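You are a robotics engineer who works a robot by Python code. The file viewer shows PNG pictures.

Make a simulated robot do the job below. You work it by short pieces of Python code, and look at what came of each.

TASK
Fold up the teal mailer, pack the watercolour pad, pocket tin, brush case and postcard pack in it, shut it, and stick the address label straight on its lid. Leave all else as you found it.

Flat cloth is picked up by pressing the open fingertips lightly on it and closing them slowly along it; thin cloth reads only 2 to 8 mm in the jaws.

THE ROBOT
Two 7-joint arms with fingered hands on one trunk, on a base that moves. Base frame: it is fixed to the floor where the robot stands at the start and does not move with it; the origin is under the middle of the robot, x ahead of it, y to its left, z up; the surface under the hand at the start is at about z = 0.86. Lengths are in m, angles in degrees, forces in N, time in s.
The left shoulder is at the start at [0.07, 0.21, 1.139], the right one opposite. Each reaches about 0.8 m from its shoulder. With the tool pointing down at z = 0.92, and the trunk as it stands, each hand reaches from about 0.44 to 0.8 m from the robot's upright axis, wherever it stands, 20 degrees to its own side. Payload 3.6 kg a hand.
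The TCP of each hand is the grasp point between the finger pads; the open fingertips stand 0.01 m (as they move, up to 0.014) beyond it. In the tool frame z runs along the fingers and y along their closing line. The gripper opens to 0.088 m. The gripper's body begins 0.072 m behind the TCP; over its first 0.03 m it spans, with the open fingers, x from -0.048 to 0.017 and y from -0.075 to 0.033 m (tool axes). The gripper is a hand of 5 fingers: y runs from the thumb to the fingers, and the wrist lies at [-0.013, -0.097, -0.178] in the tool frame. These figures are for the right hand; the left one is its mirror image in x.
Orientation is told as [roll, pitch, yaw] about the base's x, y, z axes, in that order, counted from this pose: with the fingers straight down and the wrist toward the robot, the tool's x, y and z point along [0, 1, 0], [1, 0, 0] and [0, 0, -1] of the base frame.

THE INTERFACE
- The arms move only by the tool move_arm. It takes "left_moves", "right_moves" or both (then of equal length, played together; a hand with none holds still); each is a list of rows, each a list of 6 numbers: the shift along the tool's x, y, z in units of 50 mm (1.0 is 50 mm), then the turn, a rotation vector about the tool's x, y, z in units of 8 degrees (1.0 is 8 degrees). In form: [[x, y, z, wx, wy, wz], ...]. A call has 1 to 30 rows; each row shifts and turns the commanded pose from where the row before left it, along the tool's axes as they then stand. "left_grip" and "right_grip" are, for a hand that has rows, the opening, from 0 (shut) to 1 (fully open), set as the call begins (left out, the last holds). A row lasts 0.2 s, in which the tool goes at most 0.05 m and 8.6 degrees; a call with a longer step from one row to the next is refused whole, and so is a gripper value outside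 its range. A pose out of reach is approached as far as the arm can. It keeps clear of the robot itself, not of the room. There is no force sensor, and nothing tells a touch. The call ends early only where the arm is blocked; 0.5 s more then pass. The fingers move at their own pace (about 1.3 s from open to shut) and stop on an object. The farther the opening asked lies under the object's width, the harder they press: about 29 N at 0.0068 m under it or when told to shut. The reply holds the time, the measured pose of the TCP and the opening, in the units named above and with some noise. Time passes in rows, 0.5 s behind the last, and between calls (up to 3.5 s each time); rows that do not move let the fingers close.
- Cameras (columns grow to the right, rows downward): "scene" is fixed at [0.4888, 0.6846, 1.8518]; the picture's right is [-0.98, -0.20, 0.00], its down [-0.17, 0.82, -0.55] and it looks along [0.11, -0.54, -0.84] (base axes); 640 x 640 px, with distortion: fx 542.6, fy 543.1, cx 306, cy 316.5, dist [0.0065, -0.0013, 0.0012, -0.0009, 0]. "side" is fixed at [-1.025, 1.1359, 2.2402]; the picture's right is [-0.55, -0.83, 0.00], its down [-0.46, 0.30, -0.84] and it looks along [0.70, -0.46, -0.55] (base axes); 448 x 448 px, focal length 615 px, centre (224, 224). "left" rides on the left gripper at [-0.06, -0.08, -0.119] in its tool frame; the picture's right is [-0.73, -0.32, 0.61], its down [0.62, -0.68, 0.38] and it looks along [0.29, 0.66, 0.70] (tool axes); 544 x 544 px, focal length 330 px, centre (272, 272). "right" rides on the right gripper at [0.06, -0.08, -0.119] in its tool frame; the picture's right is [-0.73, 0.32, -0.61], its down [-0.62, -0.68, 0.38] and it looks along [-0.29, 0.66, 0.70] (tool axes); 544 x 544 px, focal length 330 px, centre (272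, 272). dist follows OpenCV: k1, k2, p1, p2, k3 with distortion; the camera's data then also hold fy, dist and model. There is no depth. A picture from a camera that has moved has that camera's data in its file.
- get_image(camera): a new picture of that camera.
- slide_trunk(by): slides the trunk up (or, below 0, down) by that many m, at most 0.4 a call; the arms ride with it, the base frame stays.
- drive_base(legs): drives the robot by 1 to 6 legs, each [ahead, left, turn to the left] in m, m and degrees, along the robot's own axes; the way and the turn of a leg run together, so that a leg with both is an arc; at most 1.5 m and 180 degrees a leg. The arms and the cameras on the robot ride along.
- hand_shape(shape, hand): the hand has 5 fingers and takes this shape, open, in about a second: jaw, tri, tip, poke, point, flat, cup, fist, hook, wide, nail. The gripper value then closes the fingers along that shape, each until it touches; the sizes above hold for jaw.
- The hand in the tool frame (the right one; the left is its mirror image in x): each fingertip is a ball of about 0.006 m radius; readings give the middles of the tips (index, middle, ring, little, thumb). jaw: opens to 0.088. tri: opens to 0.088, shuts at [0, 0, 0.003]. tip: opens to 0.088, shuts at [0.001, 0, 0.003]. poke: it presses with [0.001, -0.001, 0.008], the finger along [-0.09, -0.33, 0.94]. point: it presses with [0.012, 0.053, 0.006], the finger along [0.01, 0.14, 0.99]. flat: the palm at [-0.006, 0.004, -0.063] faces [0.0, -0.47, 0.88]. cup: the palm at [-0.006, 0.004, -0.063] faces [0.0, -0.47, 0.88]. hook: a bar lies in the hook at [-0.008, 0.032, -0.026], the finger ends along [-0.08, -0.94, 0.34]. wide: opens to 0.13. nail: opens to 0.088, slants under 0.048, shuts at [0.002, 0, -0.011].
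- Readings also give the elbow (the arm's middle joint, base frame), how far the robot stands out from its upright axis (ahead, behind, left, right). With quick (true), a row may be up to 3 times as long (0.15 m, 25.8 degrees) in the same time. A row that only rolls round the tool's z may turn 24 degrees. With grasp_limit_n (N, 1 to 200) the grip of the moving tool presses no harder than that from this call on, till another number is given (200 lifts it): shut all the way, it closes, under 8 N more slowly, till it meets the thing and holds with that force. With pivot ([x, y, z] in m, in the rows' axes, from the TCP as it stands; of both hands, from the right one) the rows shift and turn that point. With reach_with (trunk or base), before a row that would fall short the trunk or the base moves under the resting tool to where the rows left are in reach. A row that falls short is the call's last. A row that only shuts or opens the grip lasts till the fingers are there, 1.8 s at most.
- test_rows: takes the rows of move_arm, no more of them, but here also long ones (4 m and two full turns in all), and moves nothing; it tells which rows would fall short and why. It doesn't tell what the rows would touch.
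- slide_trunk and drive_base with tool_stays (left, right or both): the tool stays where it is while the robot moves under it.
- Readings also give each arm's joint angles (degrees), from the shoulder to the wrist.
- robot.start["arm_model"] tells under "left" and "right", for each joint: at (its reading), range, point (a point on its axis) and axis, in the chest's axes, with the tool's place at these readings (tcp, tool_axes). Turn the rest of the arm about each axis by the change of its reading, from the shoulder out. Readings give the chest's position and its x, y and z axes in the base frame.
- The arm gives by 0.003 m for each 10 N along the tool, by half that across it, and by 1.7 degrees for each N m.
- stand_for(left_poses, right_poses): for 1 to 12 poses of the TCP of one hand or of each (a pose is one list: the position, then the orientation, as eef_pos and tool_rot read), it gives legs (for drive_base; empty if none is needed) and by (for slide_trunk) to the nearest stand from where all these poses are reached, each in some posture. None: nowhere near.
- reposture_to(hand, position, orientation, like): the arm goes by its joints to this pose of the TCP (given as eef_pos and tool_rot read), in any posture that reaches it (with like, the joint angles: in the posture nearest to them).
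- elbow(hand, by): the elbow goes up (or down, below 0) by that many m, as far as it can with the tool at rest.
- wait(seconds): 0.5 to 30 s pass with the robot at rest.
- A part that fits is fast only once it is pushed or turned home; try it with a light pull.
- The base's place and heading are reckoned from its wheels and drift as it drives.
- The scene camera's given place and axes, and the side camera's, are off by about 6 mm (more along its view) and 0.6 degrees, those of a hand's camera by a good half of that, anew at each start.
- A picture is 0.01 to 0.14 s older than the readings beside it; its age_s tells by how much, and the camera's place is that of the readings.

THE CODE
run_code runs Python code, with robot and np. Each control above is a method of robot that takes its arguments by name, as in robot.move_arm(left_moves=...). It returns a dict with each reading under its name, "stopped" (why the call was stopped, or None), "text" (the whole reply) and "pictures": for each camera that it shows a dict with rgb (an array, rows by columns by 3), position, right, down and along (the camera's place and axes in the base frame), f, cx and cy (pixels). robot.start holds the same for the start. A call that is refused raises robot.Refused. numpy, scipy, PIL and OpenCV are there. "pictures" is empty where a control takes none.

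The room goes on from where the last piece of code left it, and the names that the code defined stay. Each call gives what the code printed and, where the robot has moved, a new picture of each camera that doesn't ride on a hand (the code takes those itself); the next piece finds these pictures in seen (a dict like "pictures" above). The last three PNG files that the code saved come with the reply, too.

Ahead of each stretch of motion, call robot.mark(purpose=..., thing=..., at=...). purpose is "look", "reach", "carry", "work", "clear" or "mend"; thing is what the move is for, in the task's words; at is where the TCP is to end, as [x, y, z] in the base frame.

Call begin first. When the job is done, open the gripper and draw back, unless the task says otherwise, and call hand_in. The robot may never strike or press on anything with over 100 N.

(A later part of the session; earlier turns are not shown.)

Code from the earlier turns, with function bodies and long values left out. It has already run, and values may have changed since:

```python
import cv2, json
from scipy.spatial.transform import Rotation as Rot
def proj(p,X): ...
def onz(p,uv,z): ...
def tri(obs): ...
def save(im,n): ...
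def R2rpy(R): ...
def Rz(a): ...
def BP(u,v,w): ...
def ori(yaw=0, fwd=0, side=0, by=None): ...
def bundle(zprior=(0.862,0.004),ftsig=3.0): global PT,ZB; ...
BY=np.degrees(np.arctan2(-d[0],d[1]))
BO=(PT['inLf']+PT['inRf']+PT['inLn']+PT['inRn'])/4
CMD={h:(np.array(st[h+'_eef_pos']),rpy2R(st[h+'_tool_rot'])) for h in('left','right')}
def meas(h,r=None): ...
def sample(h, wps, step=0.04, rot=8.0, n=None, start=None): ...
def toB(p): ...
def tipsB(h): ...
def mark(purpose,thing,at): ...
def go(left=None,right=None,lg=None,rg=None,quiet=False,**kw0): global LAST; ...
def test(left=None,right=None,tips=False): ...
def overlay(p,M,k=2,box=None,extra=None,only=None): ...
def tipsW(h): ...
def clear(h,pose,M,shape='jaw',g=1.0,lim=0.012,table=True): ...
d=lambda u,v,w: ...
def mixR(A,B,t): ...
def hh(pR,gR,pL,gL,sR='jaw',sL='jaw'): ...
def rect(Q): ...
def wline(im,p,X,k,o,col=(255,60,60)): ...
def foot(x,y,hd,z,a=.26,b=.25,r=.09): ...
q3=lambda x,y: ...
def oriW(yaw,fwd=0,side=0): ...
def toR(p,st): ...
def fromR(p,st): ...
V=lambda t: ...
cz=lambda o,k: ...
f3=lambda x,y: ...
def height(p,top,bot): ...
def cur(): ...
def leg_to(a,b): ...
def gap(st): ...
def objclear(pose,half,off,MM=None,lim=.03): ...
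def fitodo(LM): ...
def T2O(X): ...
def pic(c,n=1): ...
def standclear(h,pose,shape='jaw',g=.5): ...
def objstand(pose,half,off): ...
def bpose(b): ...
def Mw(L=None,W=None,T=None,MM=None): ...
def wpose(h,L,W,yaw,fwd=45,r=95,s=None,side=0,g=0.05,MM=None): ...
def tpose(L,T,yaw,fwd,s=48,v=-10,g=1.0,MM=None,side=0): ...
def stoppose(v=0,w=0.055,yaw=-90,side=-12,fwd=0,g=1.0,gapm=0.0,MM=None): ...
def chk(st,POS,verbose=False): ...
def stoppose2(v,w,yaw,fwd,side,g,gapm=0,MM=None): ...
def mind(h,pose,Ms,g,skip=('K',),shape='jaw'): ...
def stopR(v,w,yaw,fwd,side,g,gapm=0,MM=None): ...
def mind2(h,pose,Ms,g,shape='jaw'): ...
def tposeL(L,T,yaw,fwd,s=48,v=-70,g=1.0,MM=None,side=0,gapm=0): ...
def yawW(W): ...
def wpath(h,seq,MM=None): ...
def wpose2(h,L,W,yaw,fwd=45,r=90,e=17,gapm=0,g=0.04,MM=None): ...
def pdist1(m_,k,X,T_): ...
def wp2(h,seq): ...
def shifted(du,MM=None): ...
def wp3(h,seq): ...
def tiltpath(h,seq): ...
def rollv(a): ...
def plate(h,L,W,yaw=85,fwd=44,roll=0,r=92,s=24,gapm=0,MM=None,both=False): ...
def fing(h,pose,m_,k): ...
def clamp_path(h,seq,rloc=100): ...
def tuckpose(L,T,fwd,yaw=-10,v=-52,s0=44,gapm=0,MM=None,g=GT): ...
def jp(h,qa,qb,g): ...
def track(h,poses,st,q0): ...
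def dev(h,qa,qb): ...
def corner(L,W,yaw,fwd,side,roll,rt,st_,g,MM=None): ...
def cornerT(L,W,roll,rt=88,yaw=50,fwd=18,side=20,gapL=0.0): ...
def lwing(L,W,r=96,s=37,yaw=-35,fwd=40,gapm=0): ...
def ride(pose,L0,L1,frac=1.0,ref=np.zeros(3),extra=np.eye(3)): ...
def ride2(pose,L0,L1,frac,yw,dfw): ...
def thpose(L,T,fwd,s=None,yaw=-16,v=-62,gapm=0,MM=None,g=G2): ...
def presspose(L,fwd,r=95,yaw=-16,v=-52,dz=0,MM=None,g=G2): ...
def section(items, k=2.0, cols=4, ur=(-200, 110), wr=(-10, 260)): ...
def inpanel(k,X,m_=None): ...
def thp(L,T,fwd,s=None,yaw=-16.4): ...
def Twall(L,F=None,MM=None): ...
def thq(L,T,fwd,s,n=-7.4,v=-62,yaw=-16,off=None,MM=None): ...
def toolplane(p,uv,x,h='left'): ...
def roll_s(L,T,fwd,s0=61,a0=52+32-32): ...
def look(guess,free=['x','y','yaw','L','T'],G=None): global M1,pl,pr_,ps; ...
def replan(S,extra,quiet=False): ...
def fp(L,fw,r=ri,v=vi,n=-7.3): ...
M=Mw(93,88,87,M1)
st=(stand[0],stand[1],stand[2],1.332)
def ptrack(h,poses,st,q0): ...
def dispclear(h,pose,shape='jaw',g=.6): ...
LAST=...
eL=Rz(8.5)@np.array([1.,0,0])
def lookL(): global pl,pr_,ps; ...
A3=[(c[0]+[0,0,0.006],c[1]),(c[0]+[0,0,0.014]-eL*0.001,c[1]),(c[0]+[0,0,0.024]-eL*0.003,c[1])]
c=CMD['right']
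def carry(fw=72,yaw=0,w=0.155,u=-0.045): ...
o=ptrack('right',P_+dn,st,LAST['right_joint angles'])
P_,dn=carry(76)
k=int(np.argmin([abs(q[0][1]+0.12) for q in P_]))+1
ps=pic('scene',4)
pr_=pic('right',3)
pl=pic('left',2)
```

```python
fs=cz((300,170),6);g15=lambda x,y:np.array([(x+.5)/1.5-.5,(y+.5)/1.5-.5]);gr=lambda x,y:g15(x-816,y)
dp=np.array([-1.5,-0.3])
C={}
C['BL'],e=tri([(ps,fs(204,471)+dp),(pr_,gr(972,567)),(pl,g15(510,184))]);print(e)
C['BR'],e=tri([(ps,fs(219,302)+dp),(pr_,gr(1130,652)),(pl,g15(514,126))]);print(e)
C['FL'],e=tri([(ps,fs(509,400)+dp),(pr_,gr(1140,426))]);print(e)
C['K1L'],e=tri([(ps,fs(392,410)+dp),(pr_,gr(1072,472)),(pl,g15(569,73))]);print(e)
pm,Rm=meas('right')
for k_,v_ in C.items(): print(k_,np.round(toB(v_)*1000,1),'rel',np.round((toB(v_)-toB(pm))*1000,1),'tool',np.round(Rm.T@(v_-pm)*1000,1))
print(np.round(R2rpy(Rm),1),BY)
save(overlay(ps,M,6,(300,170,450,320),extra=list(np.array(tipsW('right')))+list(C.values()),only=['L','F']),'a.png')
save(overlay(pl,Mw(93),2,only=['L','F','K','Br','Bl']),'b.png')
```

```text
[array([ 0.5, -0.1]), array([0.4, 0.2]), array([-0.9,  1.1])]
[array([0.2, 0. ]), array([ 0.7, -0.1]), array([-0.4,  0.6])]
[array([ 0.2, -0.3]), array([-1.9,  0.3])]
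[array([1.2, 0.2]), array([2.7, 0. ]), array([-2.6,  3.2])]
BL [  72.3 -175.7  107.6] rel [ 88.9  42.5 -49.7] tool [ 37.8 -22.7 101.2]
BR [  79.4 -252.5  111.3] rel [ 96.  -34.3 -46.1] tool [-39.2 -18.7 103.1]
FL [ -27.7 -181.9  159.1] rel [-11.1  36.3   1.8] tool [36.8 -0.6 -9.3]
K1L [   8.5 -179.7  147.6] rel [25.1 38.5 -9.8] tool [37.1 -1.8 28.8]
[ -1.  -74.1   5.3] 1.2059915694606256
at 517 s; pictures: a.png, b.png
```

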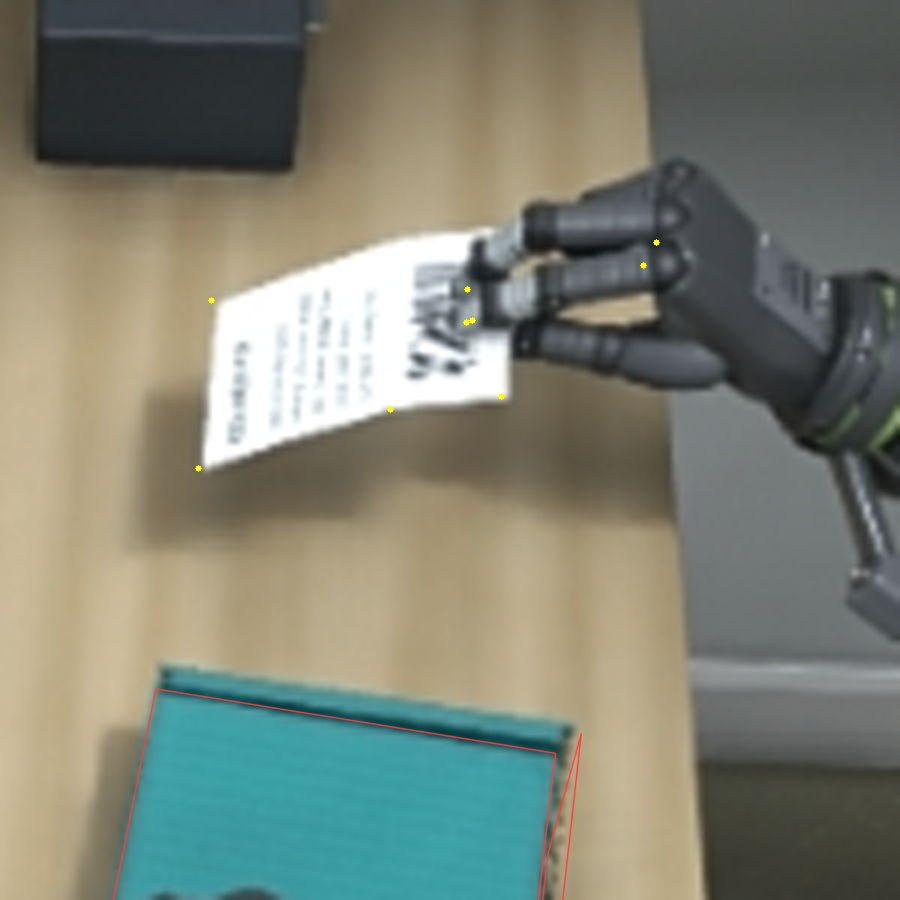

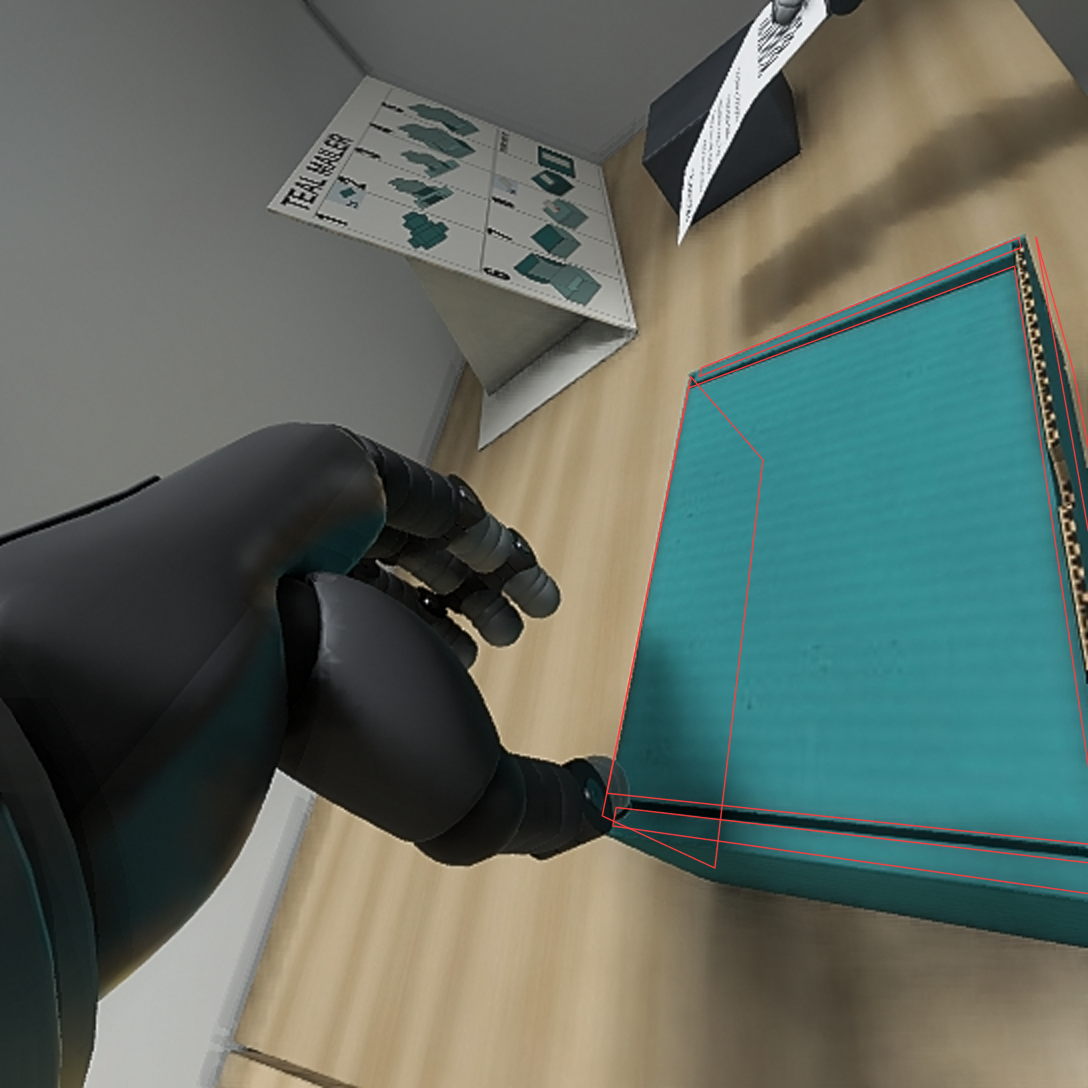

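```python
TL={k_:Rm.T@(v_-pm) for k_,v_ in C.items()}
ex=TL['BL']-TL['BR'];ex/=np.linalg.norm(ex);ex=ex*0.75+np.array([1,0,0])*0.25;ex/=np.linalg.norm(ex)
ez=np.array([0,0,1.])-ex*ex[2];ez/=np.linalg.norm(ez);RL=np.c_[ex,np.cross(ez,ex),ez]   # label axes in the tool
farT=(TL['BL']+TL['BR'])/2
Rl=lambda fw,yaw=0: ori(yaw,fw)@RL.T
print(np.round(R2rpy(Rl(74)),1),np.round(farT*1000,1))
hov=(BP(0.060,-0.021,0.0745+0.010)-Rl(74)@farT,Rl(74));print(np.round(toB(hov[0])*1000,1))
Ph=sample('right',[(hov[0]+d(0,-0.07,0.012),hov[1]),hov],step=0.035)
for fw,w in [(70,108),(66,98),(66,95),(62,94),(58,90)]:
    q=(BP(-0.042,-0.021,w/1000),Rl(fw));print(fw,w,clear('right',q,M,'jaw',0.0,0.02),'|',clear('right',q,M,'jaw',0.12,0.02),test(None,Ph+[q]))
LPp=(BP(0.036,-0.021,0.081),ori(-88,0))
print(test(sample('left',[LPp]),None),ptrack('left',sample('left',[LPp]),st,LAST['left_joint angles'])[-1],hh((BP(-0.042,-0.021,0.098),Rl(66)),0,LPp,0.45))
if test(None,Ph):
    mark('carry','address label',BP(-0.042,-0.021,0.098));go(None,Ph)
    ps=pic('scene',4);pr_=pic('right',3);pl=pic('left',2)
    save(cv2.resize(ps['rgb'][260:410,300:450],None,fx=6,fy=6,interpolation=cv2.INTER_CUBIC),'a.png')
    save(cv2.resize(np.hstack([pl['rgb'],pr_['rgb']]),None,fx=1.5,fy=1.5),'b.png');print(np.round(np.array(LAST['right_fingertips'])*1000,1))
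```

```text
[  6.5 -73.9  -6.7] [ -0.7 -20.7 102.1]
[-32.4 -19.2 132.5]
70 108 F:thumb 14, L:thumb 18, T:thumb 18 | F:thumb 11, L:thumb 15, T:thumb 15 True
66 98 F:thumb 6, L:thumb 10, T:thumb 10 | F:thumb 4, L:thumb 6, T:thumb 6 True
66 95 F:thumb 3, L:thumb 7, T:thumb 7 | F:thumb 1, L:thumb 3, T:thumb 3 True
62 94 F:thumb 5, L:thumb 7, T:thumb 7 | F:thumb 2, L:thumb 3, T:thumb 4 True
58 90 F:thumb 3, L:thumb 3, T:thumb 5 | F:thumb -0, L:thumb -1, T:thumb 2 True
True ([65, 17, -84, 51, 108, -57, -71], 24, np.float64(0.0)) middle-index 58
right B [-34.6 -16.9 134.7] err mm [-2.1  2.3  2.2] deg [-0.3 -0.2  0.1] w 0.0 q [8, -2, -54, 74, 67, 65, -66]
t 519.9 chest [-0.012, 0.0136, 1.3322] stopped None
[[  7.8   5.9   2.9]
 [ -7.7   6.3   3.5]
 [-20.8  -4.3 -55. ]
 [-31.   -4.1 -59.3]
 [ -0.1  -2.8   2.3]]
at 520 s; pictures: scene, side, a.png, b.png
```

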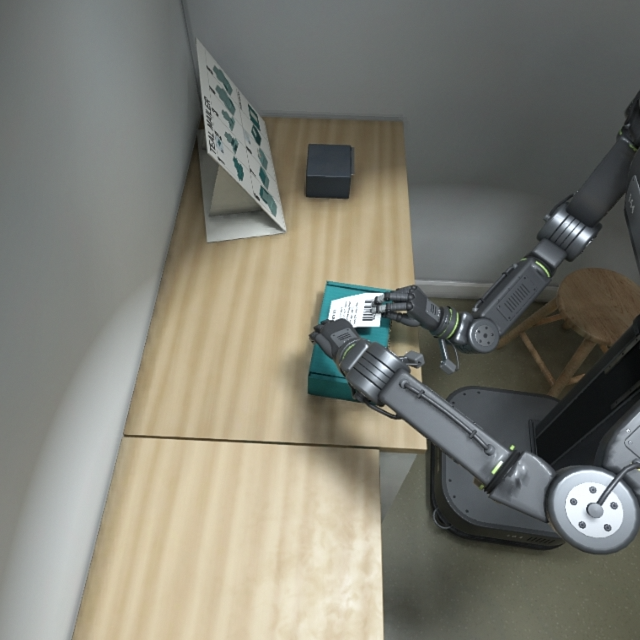

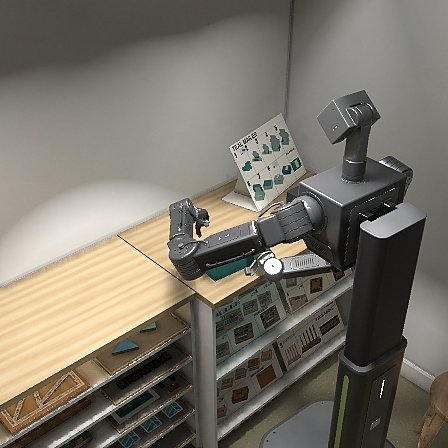

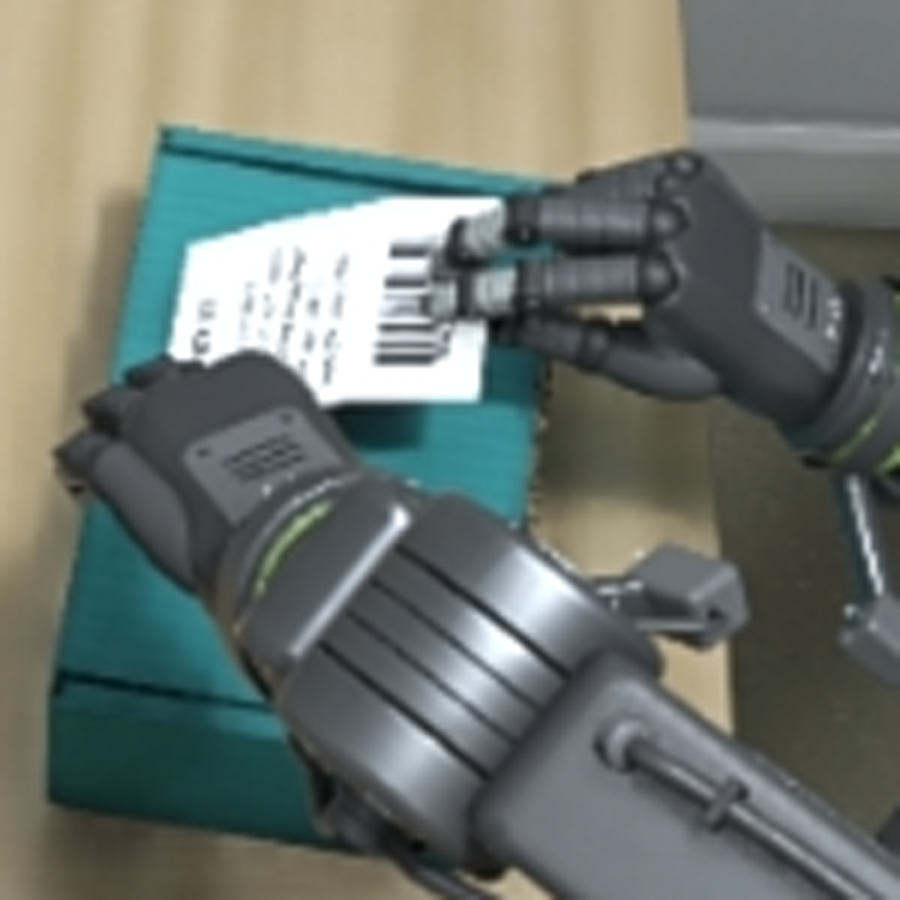

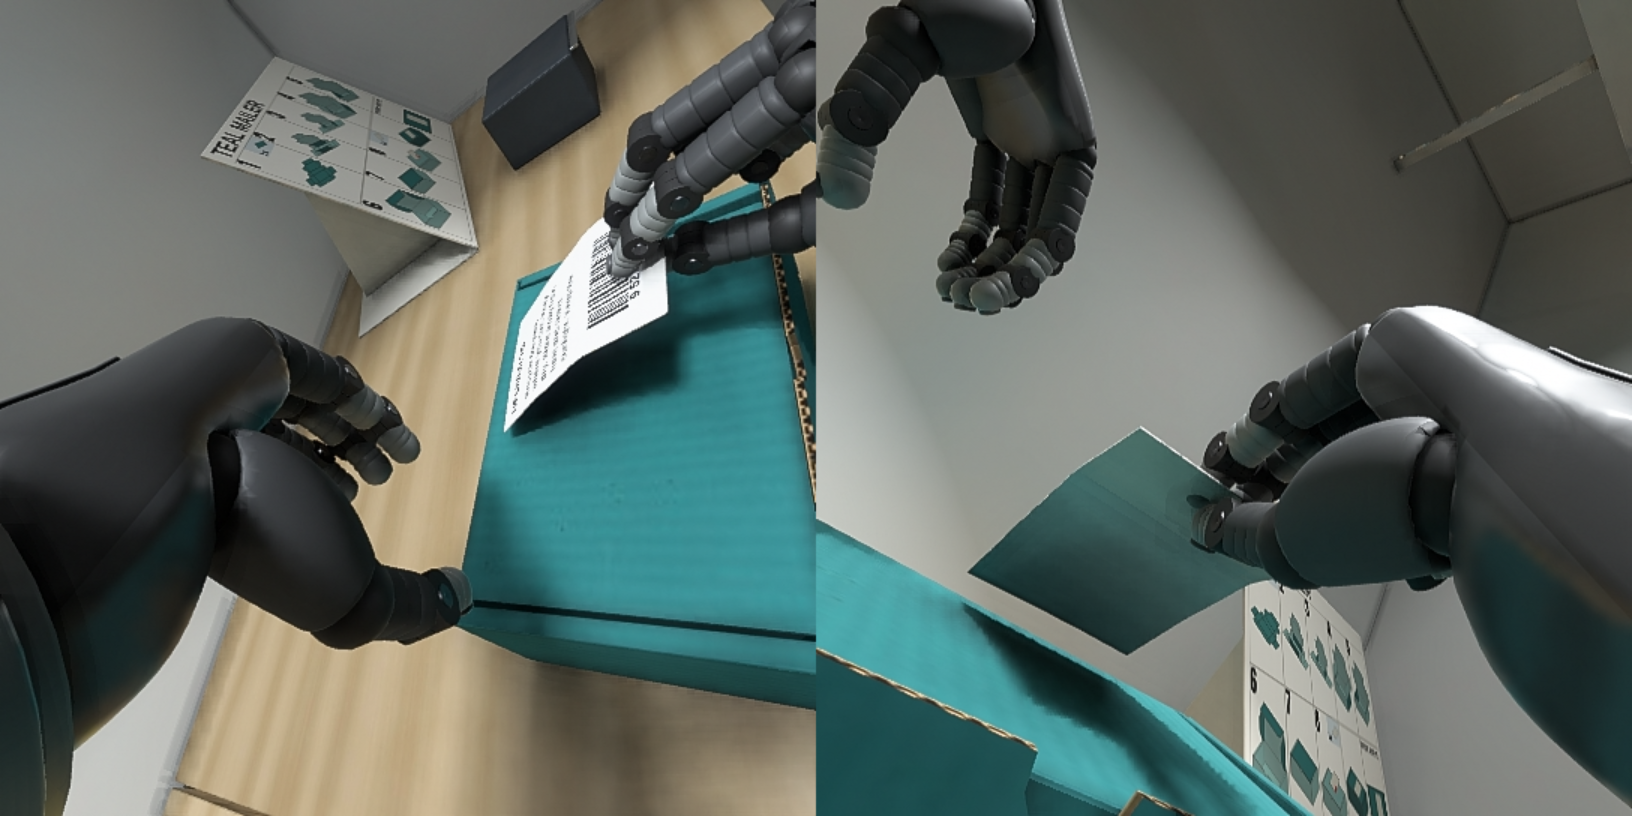

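```python
fs=cz((300,260),6)
save(cv2.resize(pl['rgb'][110:310,310:530],None,fx=5,fy=5,interpolation=cv2.INTER_CUBIC),'a.png')
C={}
C['BL'],e=tri([(pr_,gr(968,572)),(pl,g15(504,432))]);print(e)
C['BR'],e=tri([(ps,fs(189,244)+dp),(pr_,gr(1128,655)),(pl,g15(521,322))]);print(e)
C['FL'],e=tri([(ps,fs(479,401)+dp),(pr_,gr(1141,427)),(pl,g15(668,313))]);print(e)
C['K1L'],e=tri([(pr_,gr(1070,476)),(pl,g15(585,356))]);print(e)
for k_,v_ in C.items(): print(k_,np.round(toB(v_)*1000,1))
# box edges seen by the left camera, on w=75
for nm,uv in [('hingeL',(466,596)),('hingeR',(517,290)),('hingeM',(490,445)),('leftwall inner back',(474,607)),('leftwall inner front',(812,641)),('right front corner',(768,179)),('right back',(516,280))]:
    print(nm,np.round(toB(onz(pl,g15(*uv),ZB+0.075))*1000,1))
for nm,uv in [('RB',(163,126)),('LB',(52,695)),('RF?',(540,186))]: print(nm,np.round(toB(onz(ps,fs(*uv)+dp,ZB+0.075))*1000,1))
```

```text
[array([-0.3,  0. ]), array([-0. , -0.2])]
[array([ 0.6, -0.3]), array([-0.8,  1. ]), array([-1.3,  0.5])]
[array([ 1. , -0.7]), array([-4.9,  0.7]), array([-1.9,  0.2])]
[array([ 2.1, -0.1]), array([-0. ,  1.6])]
BL [55.1 19.4 84.1]
BR [ 58.1 -57.8  84.9]
FL [-43.3  19.5 136.7]
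K1L [ -9.   19.1 124.3]
hingeL [ 66.7 103.   75. ]
hingeR [  72.9 -101.3   75. ]
hingeM [70.  20.4 75. ]
leftwall inner back [ 60.9 107.5  75. ]
leftwall inner front [-62.8 105.9  75. ]
right front corner [ -70.1 -110.6   75. ]
right back [  75.6 -112.2   75. ]
RB [  76.7 -112.2   75. ]
LB [ 75.2 113.9  75. ]
RF? [ -55.9 -110.5   75. ]
at 520 s; pictures: a.png
```

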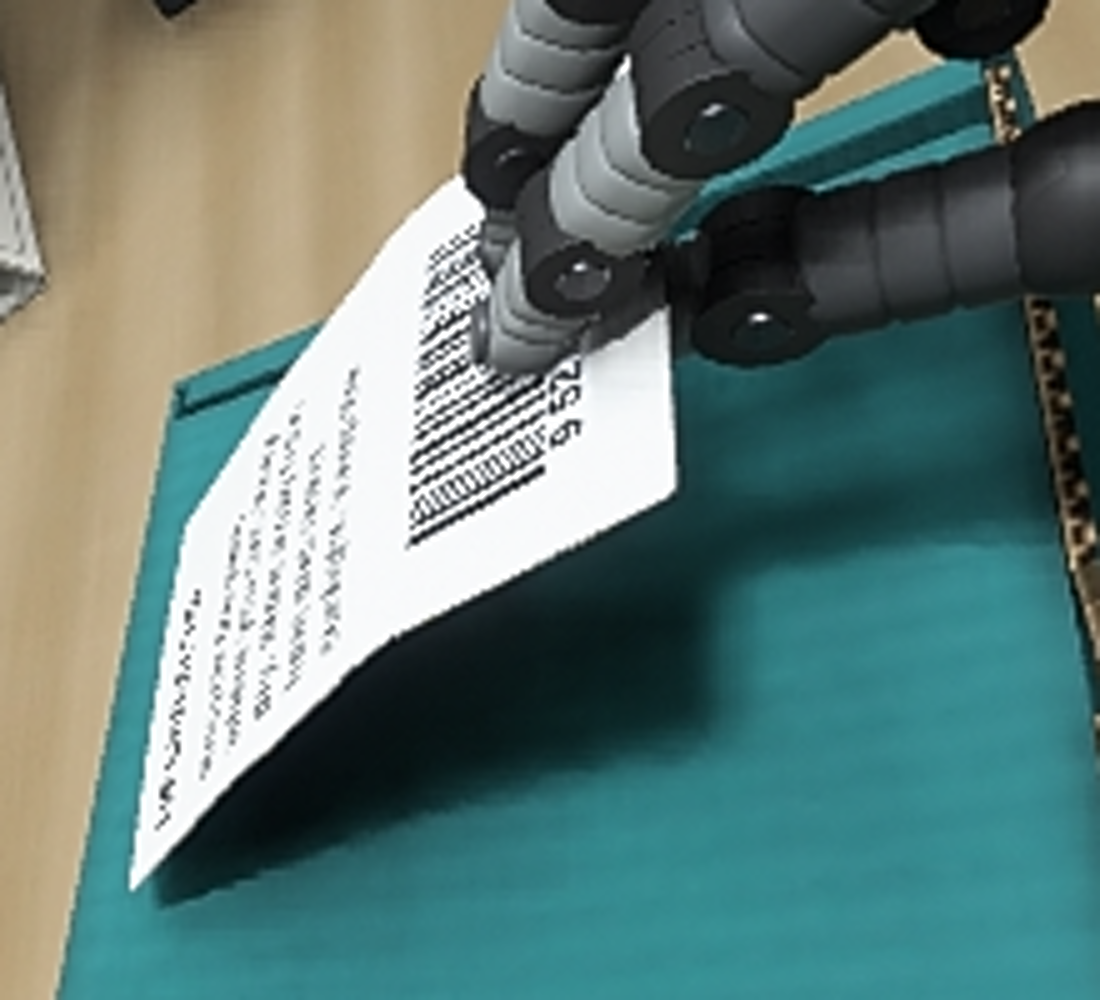

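```python
er=np.array([-2.1,2.3,2.0])
def rp(u,w,fw,v=-18.5): return (BP(*((np.array([u,v,w])-er)/1000)),Rl(fw))
Dn=[rp(-32.5,129,74),rp(-31.8,124,74),rp(-34,119,73),rp(-36.4,114,72),rp(-38.3,109,70.5),rp(-39.7,104,69),rp(-40.2,100.5,67.5),rp(-40.3,98,66)]
RLp=ori(-88,1.5)
Lh=(BP(0.036,-0.020,0.104),RLp)
Ln=sample('left',[(BP(0.036,0.02,0.135),mixR(CMD['left'][1],RLp,0.8)),Lh],n=len(Dn))
for a,b in zip(Ln,Dn): print(np.round(toB(a[0])*1000),hh(b,0,a,0.45),clear('right',(b[0]+d(*er/1000),b[1]),M,'jaw',0,0.012))
print(max(np.degrees(np.linalg.norm(Rot.from_matrix(a[1].T@b[1]).as_rotvec())) for a,b in zip([CMD['left']]+Ln,Ln)))
def lookB():
    global ps,pr_,pl
    ps=pic('scene',4);pr_=pic('right',3);pl=pic('left',2)
    save(cv2.resize(ps['rgb'][260:410,300:450],None,fx=6,fy=6,interpolation=cv2.INTER_CUBIC),'a.png')
    save(cv2.resize(np.hstack([pl['rgb'],pr_['rgb']]),None,fx=1.5,fy=1.5),'b.png')
    print('L',np.round(tipsB('left')*1000,1).tolist());print('R',np.round(tipsB('right')[[0,1,4]]*1000,1).tolist())
if test(Ln,Dn):
    mark('carry','address label',Dn[-1][0]);go(Ln,Dn);lookB()
```

```text
[ 23.  86. 160.] index-index 89 
[ 25.  73. 155.] index-index 78 
[ 28.  59. 150.] index-index 71 
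[ 31.  45. 145.] index-index 66 
[ 34.  32. 139.] index-index 62 
[ 36.  17. 133.] index-index 60 F:thumb 10
[ 36.  -1. 118.] middle-index 56 F:thumb 8, L:thumb 11, T:thumb 11
[ 36. -20. 104.] middle-index 55 F:thumb 6, L:thumb 9, T:thumb 9
4.723746795333456
left B [ 35.6 -19.5 102.2] err mm [-0.4  0.5 -1.8] deg [0.1 0.4 0.1] w 0.0396 q [59, 18, -66, 57, 93, -65, -66]
right B [-41.1 -20.2  96.6] err mm [-2.9  0.6  0.6] deg [-0.5  0.1  0. ] w 0.0 q [8, -1, -56, 73, 76, 64, -69]
t 522.1 chest [-0.0115, 0.011, 1.3327] stopped None
L [[32.4, -44.2, 99.3], [45.6, -44.9, 100.4], [60.1, -44.6, 101.8], [72.7, -46.2, 113.4], [35.2, 7.4, 99.8]]
R [[-35.8, -12.7, 101.0], [-35.6, -28.2, 100.8], [-40.2, -20.3, 93.1]]
at 522 s; pictures: scene, side, a.png, b.png
```

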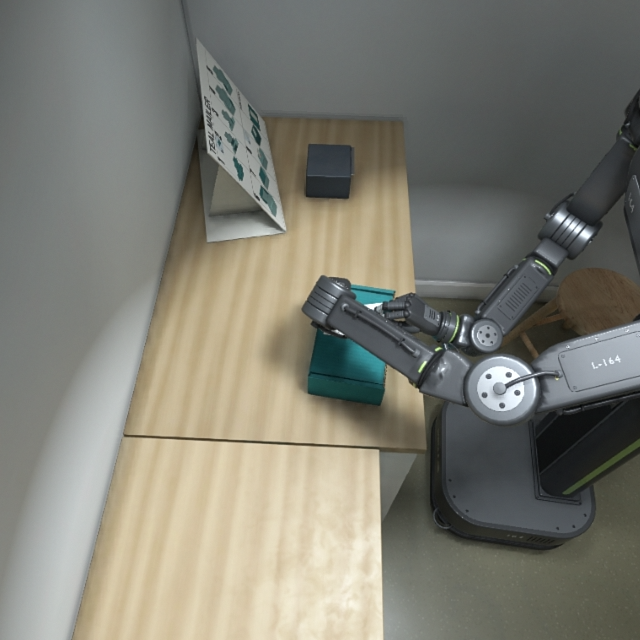

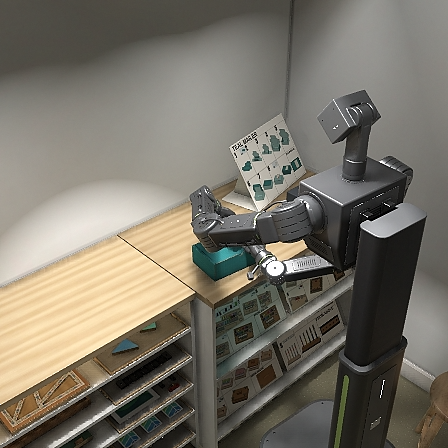

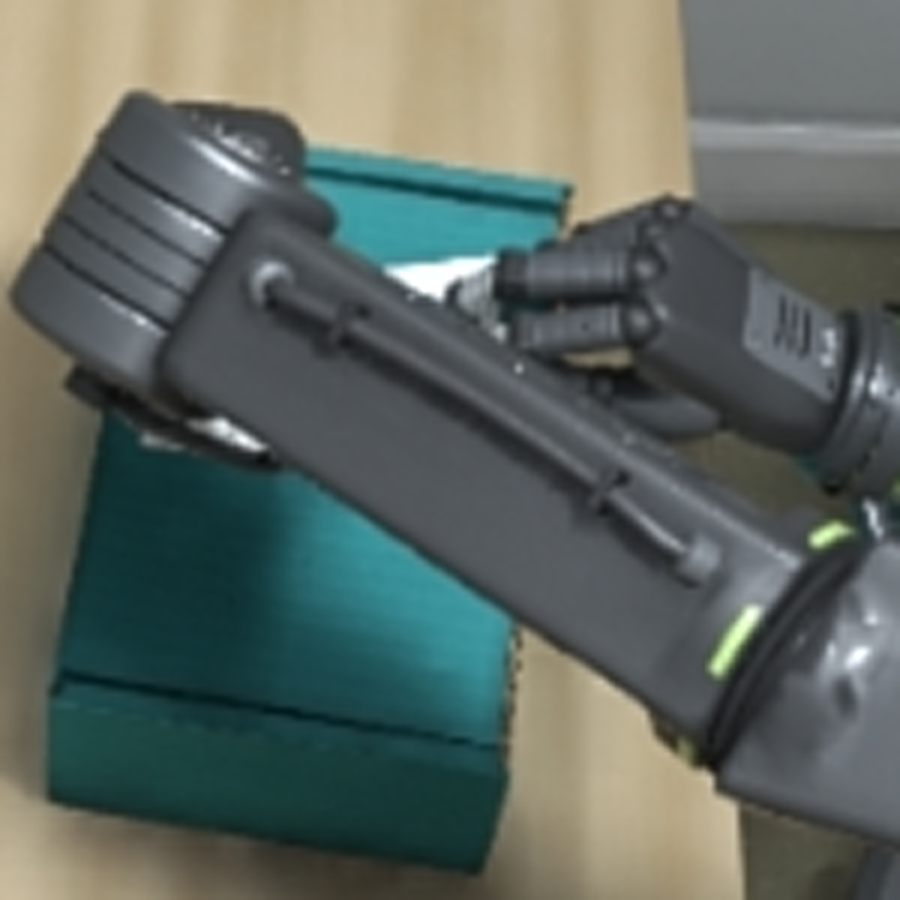

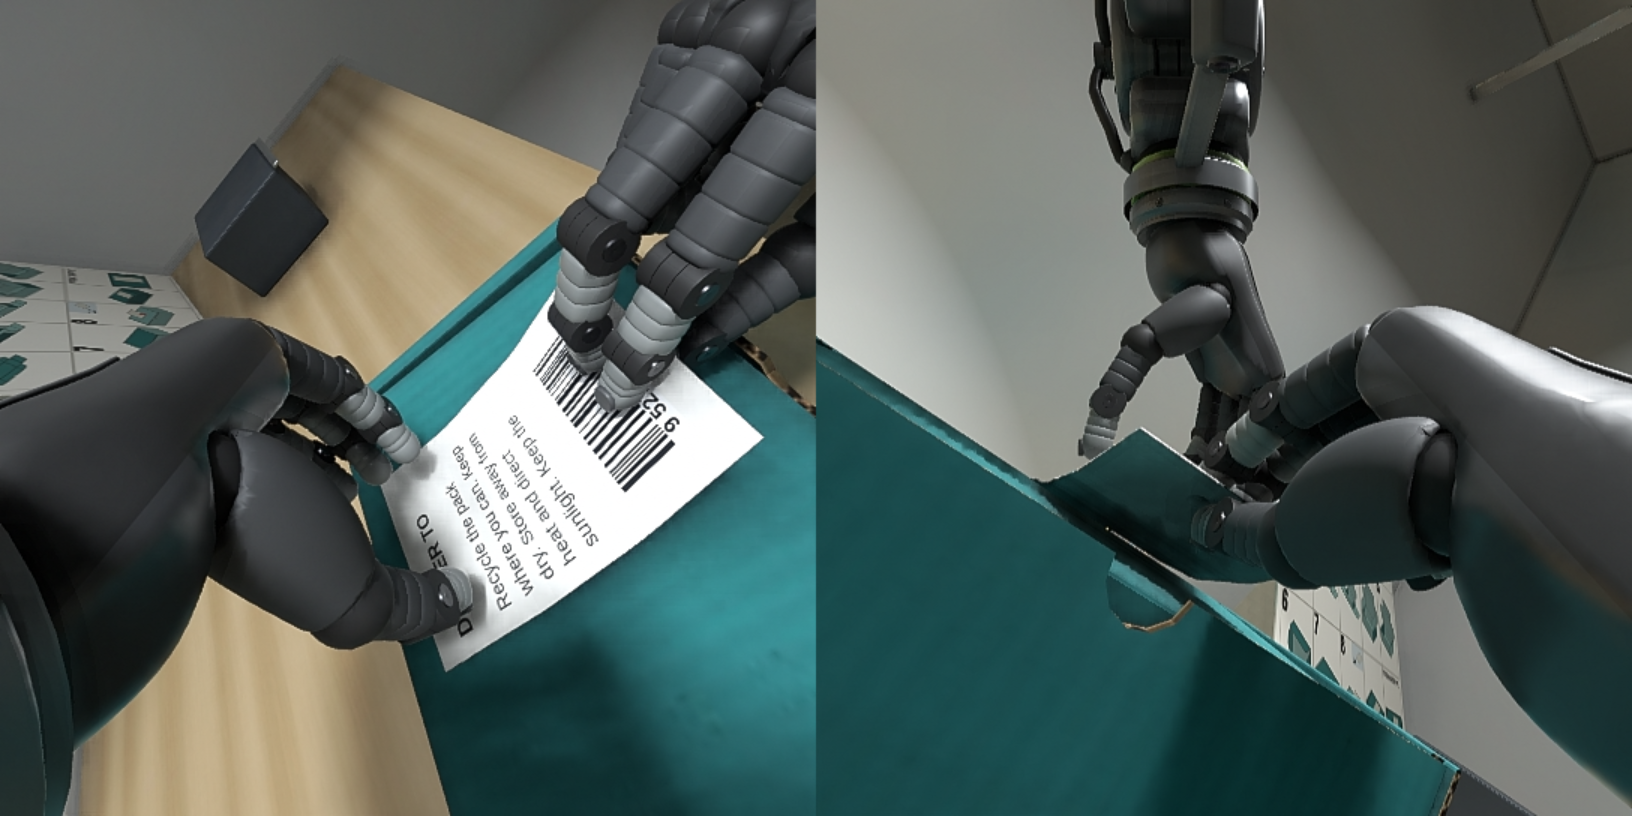

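```python
def topview(p,w=0.075,k=4,ur=(-90,95),vr=(-130,130)):
    U,V_=np.meshgrid(np.arange(ur[1]*k,ur[0]*k,-1)/k,np.arange(vr[1]*k,vr[0]*k,-1)/k,indexing='ij')
    X=np.c_[U.ravel(),V_.ravel(),np.full(U.size,w*1000)]/1000@Rz(BY).T+BO
    uv=proj(p,X).reshape(*U.shape,2).astype(np.float32);im=cv2.remap(p['rgb'],uv[...,0],uv[...,1],cv2.INTER_CUBIC)
    return im
def edgefit(p,a,b,w=0.075,n=20,rng=3):
    from scipy.ndimage import map_coordinates as mc
    g=p['rgb'].astype(float).mean(2);a,b=np.array(a,float),np.array(b,float);t=(b-a)/np.linalg.norm(b-a);nr=np.array([-t[1],t[0]]);P=[]
    for s in np.linspace(0,1,n):
        ds=np.arange(-rng,rng+.01,.1);Q=a+s*(b-a)+ds[:,None]*nr;pr=mc(g,[Q[:,1],Q[:,0]],order=1);gd=np.abs(pr[10:]-pr[:-10]);i=gd.argmax();wt=gd*(gd>gd.max()*.6)*(np.abs(np.arange(len(gd))-i)<12)
        P.append(toB(onz(p,a+s*(b-a)+(ds[5:-5]@wt/wt.sum())*nr,ZB+w))[:2]*1000)
    P=np.array(P);c=P.mean(0);u_,s_,vt=np.linalg.svd(P-c);ang=(np.degrees(np.arctan2(vt[0,1],vt[0,0]))+45)%90-45
    return np.round(c,1),round(ang,2),'rms',round(s_[1]/np.sqrt(n),2),'len',round(np.linalg.norm(P[0]-P[-1]))
print('far edge a',edgefit(pl,g15(384,495),g15(406,560)),'b',edgefit(pl,g15(436,645),g15(443,665)))
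print('hinge',edgefit(pl,g15(404,655),g15(448,808)),edgefit(pl,g15(360,500),g15(376,556)))
print('left edge',edgefit(pl,g15(452,667),g15(530,621)))
print('right wall',edgefit(pl,g15(375,380),g15(555,222)))
print(np.round(toB(onz(pl,g15(445,671),ZB+.075))*1000,1))
save(topview(pl),'a.png')
```

```text
far edge a (array([ 62.6, -36.4]), np.float64(1.22), 'rms', np.float64(0.09), 'len', 31) b (array([61.3, 13.7]), np.float64(0.78), 'rms', np.float64(0.07), 'len', 6)
hinge (array([74.7, 30.5]), np.float64(0.36), 'rms', np.float64(0.08), 'len', 43) (array([ 75.4, -43.9]), np.float64(-0.01), 'rms', np.float64(0.41), 'len', 27)
left edge (array([42.7, 18.5]), np.float64(1.67), 'rms', np.float64(0.06), 'len', 31)
right wall (array([  -7.8, -112.8]), np.float64(-0.09), 'rms', np.float64(0.59), 'len', 107)
[61.2 18.8 75. ]
at 522 s; pictures: a.png
```

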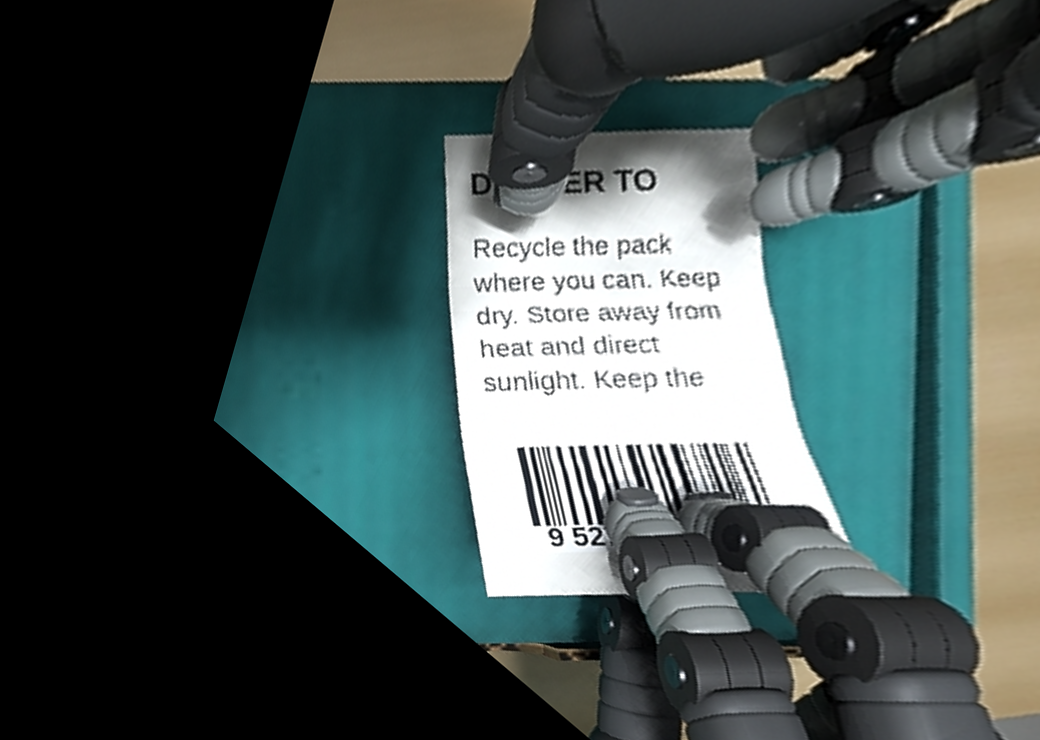

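```python
cr=CMD['right'];cl=CMD['left']
Rn=(cr[0]+d(-0.0005,0.0008,0),Rz(-1.0)@cr[1])
Ld=[(cl[0]+d(0.001,-0.001,-0.007),cl[1]),(cl[0]+d(0.002,-0.002,-0.013),cl[1]),(cl[0]+d(0.002,-0.002,-0.018),cl[1]),(cl[0]+d(0.002,-0.002,-0.0225),cl[1])]
if test(Ld,[Rn]):
    mark('work','address label',Ld[-1][0]);go(Ld,[Rn]);lookB();save(topview(pl),'c.png');print(np.round(np.array(LAST['left_fingertips'])*1000,1))
```

```text
left B [ 37.4 -20.3  82.5] err mm [-0.6  1.7  1. ] deg [0.3 0.3 0.2] w 0.0403 q [58, 16, -66, 52, 93, -64, -69]
right B [-42.  -19.2  96.5] err mm [-3.3  0.8  0.5] deg [-0.5  0.2  0.1] w 0.0 q [8, -2, -56, 73, 75, 65, -69]
t 523.3 chest [-0.0113, 0.0116, 1.3323] stopped None
L [[34.2, -45.0, 79.6], [46.5, -45.7, 80.9], [61.9, -45.4, 82.0], [74.5, -47.0, 93.6], [36.9, 6.6, 80.2]]
R [[-36.6, -11.8, 100.9], [-36.6, -27.3, 100.7], [-41.2, -20.1, 92.0]]
[[ -4.1  24.5   3.5]
 [  8.2  25.7   2.1]
 [ 23.6  26.    0.9]
 [ 36.   28.3 -10.7]
 [  0.6 -26.9   1.8]]
at 523 s; pictures: scene, side, a.png, b.png, c.png
```

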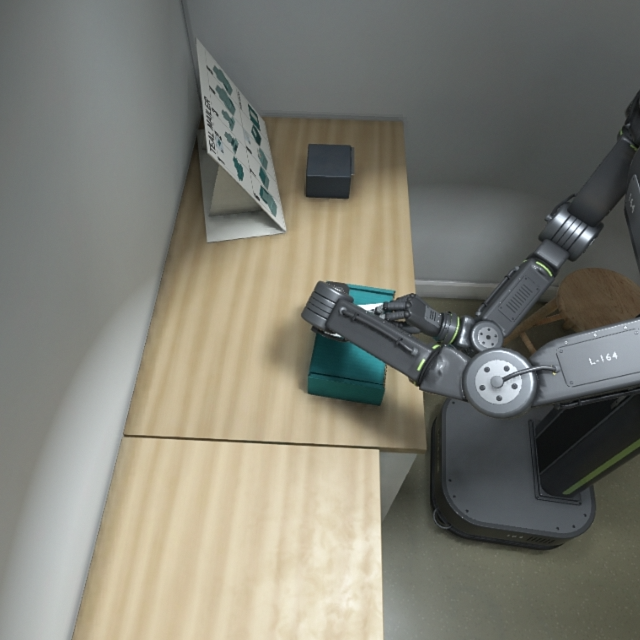

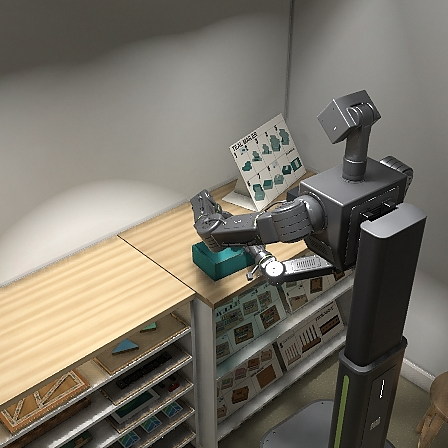

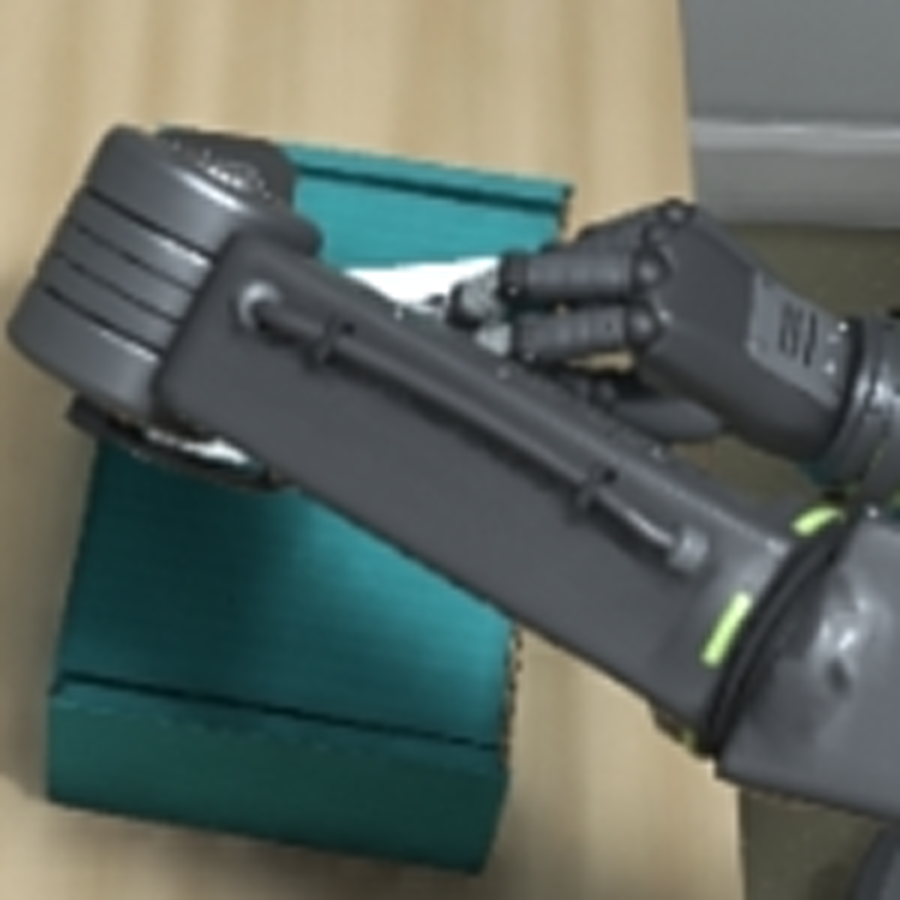

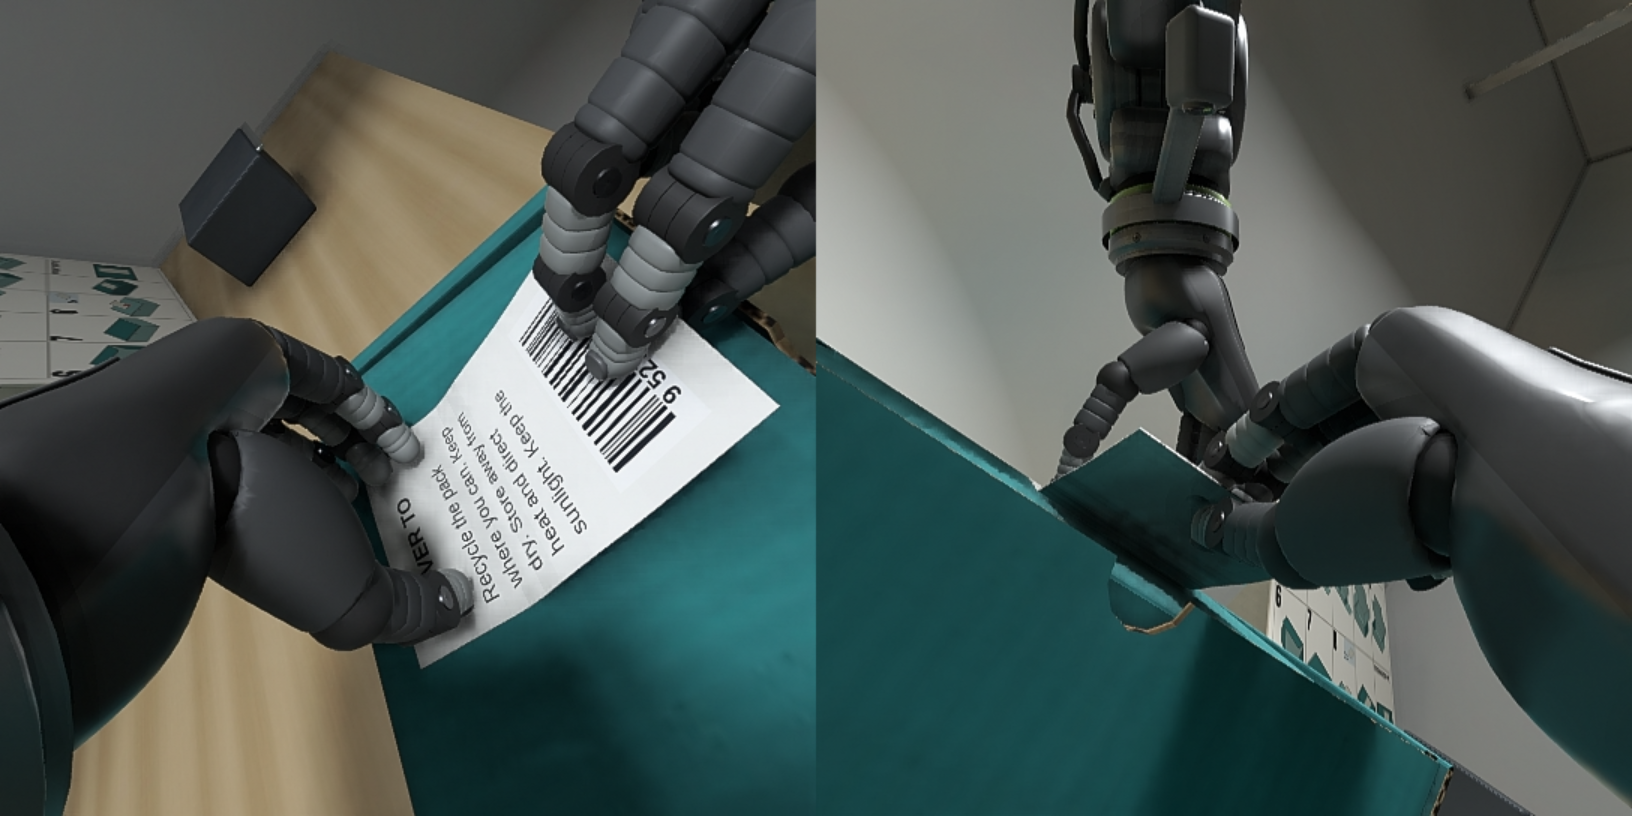

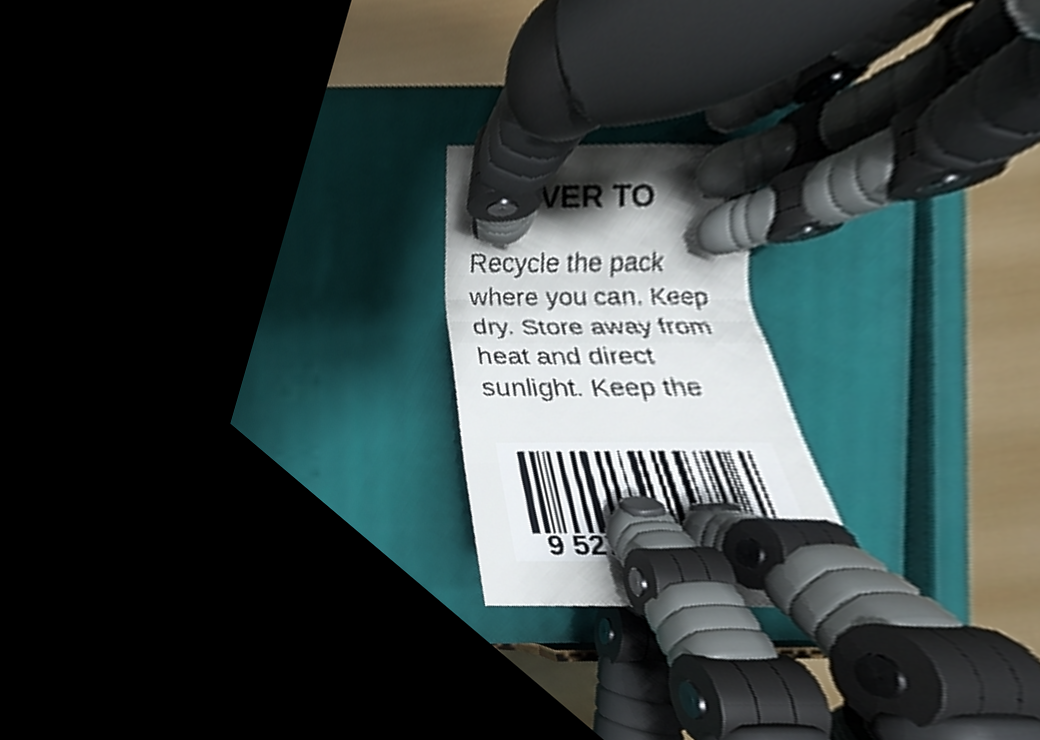

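```python
cr=CMD['right']
Ro=[(cr[0]+d(0,0,0.002),cr[1]),(cr[0]+d(-0.004,0,0.004),cr[1]),(cr[0]+d(-0.016,0,0.006),cr[1]),(cr[0]+d(-0.036,0,0.012),cr[1])]
RW=(BP(-0.10,-0.25,0.19),ori(12,55))
Ro2=sample('right',[(cr[0]+d(-0.06,-0.04,0.035),cr[1]),RW],start=Ro[-1])
for q in Ro+Ro2: print(np.round(toB(q[0])*1000),clear('right',q,M,'jaw',0.13,0.02),hh(q,0.13,CMD['left'],0.45))
if test(None,Ro+Ro2):
    mark('clear','address label',RW[0]);go(None,Ro+Ro2,rg=0.13);lookB();save(topview(pl),'c.png')
```

```text
[-39. -20.  98.] F:thumb 3, L:thumb 6, T:thumb 6 middle-indexP 55
[-43. -20. 100.] F:thumb 5, L:thumb 8, T:thumb 8 middle-indexP 58
[-55. -20. 102.] F:thumb 8, L:thumb 10, T:thumb 10 middle-indexP 69
[-75. -20. 108.] F:thumb 14, L:thumb 19, T:thumb 19 index-thenar 87
[-91. -48. 124.]  index-indexP 102
[-99. -79. 137.]  index-palm 114
[ -99. -113.  147.]  index-palm 128
[ -99. -147.  158.]  index-palm 148
[-100. -182.  169.]  index-palm 173
[-100. -216.  179.]  index-palm 200
[-100. -250.  190.]  index-palm 230
right B [-102.6 -249.6  192.6] err mm [-2.6  0.4  2.6] deg [-0.1 -0.  -0.1] w 0.0131 q [-15, 54, -36, 132, 109, 44, -78]
t 526.0 chest [-0.014, 0.0099, 1.3344] stopped None
L [[33.8, -48.8, 81.5], [46.1, -49.5, 82.8], [61.5, -49.1, 83.9], [74.1, -50.8, 95.5], [35.5, 1.4, 80.6]]
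R [[-94.9, -241.4, 200.5], [-92.2, -255.7, 200.7], [-108.5, -250.9, 181.2]]
at 526 s; pictures: scene, side, a.png, b.png, c.png
```

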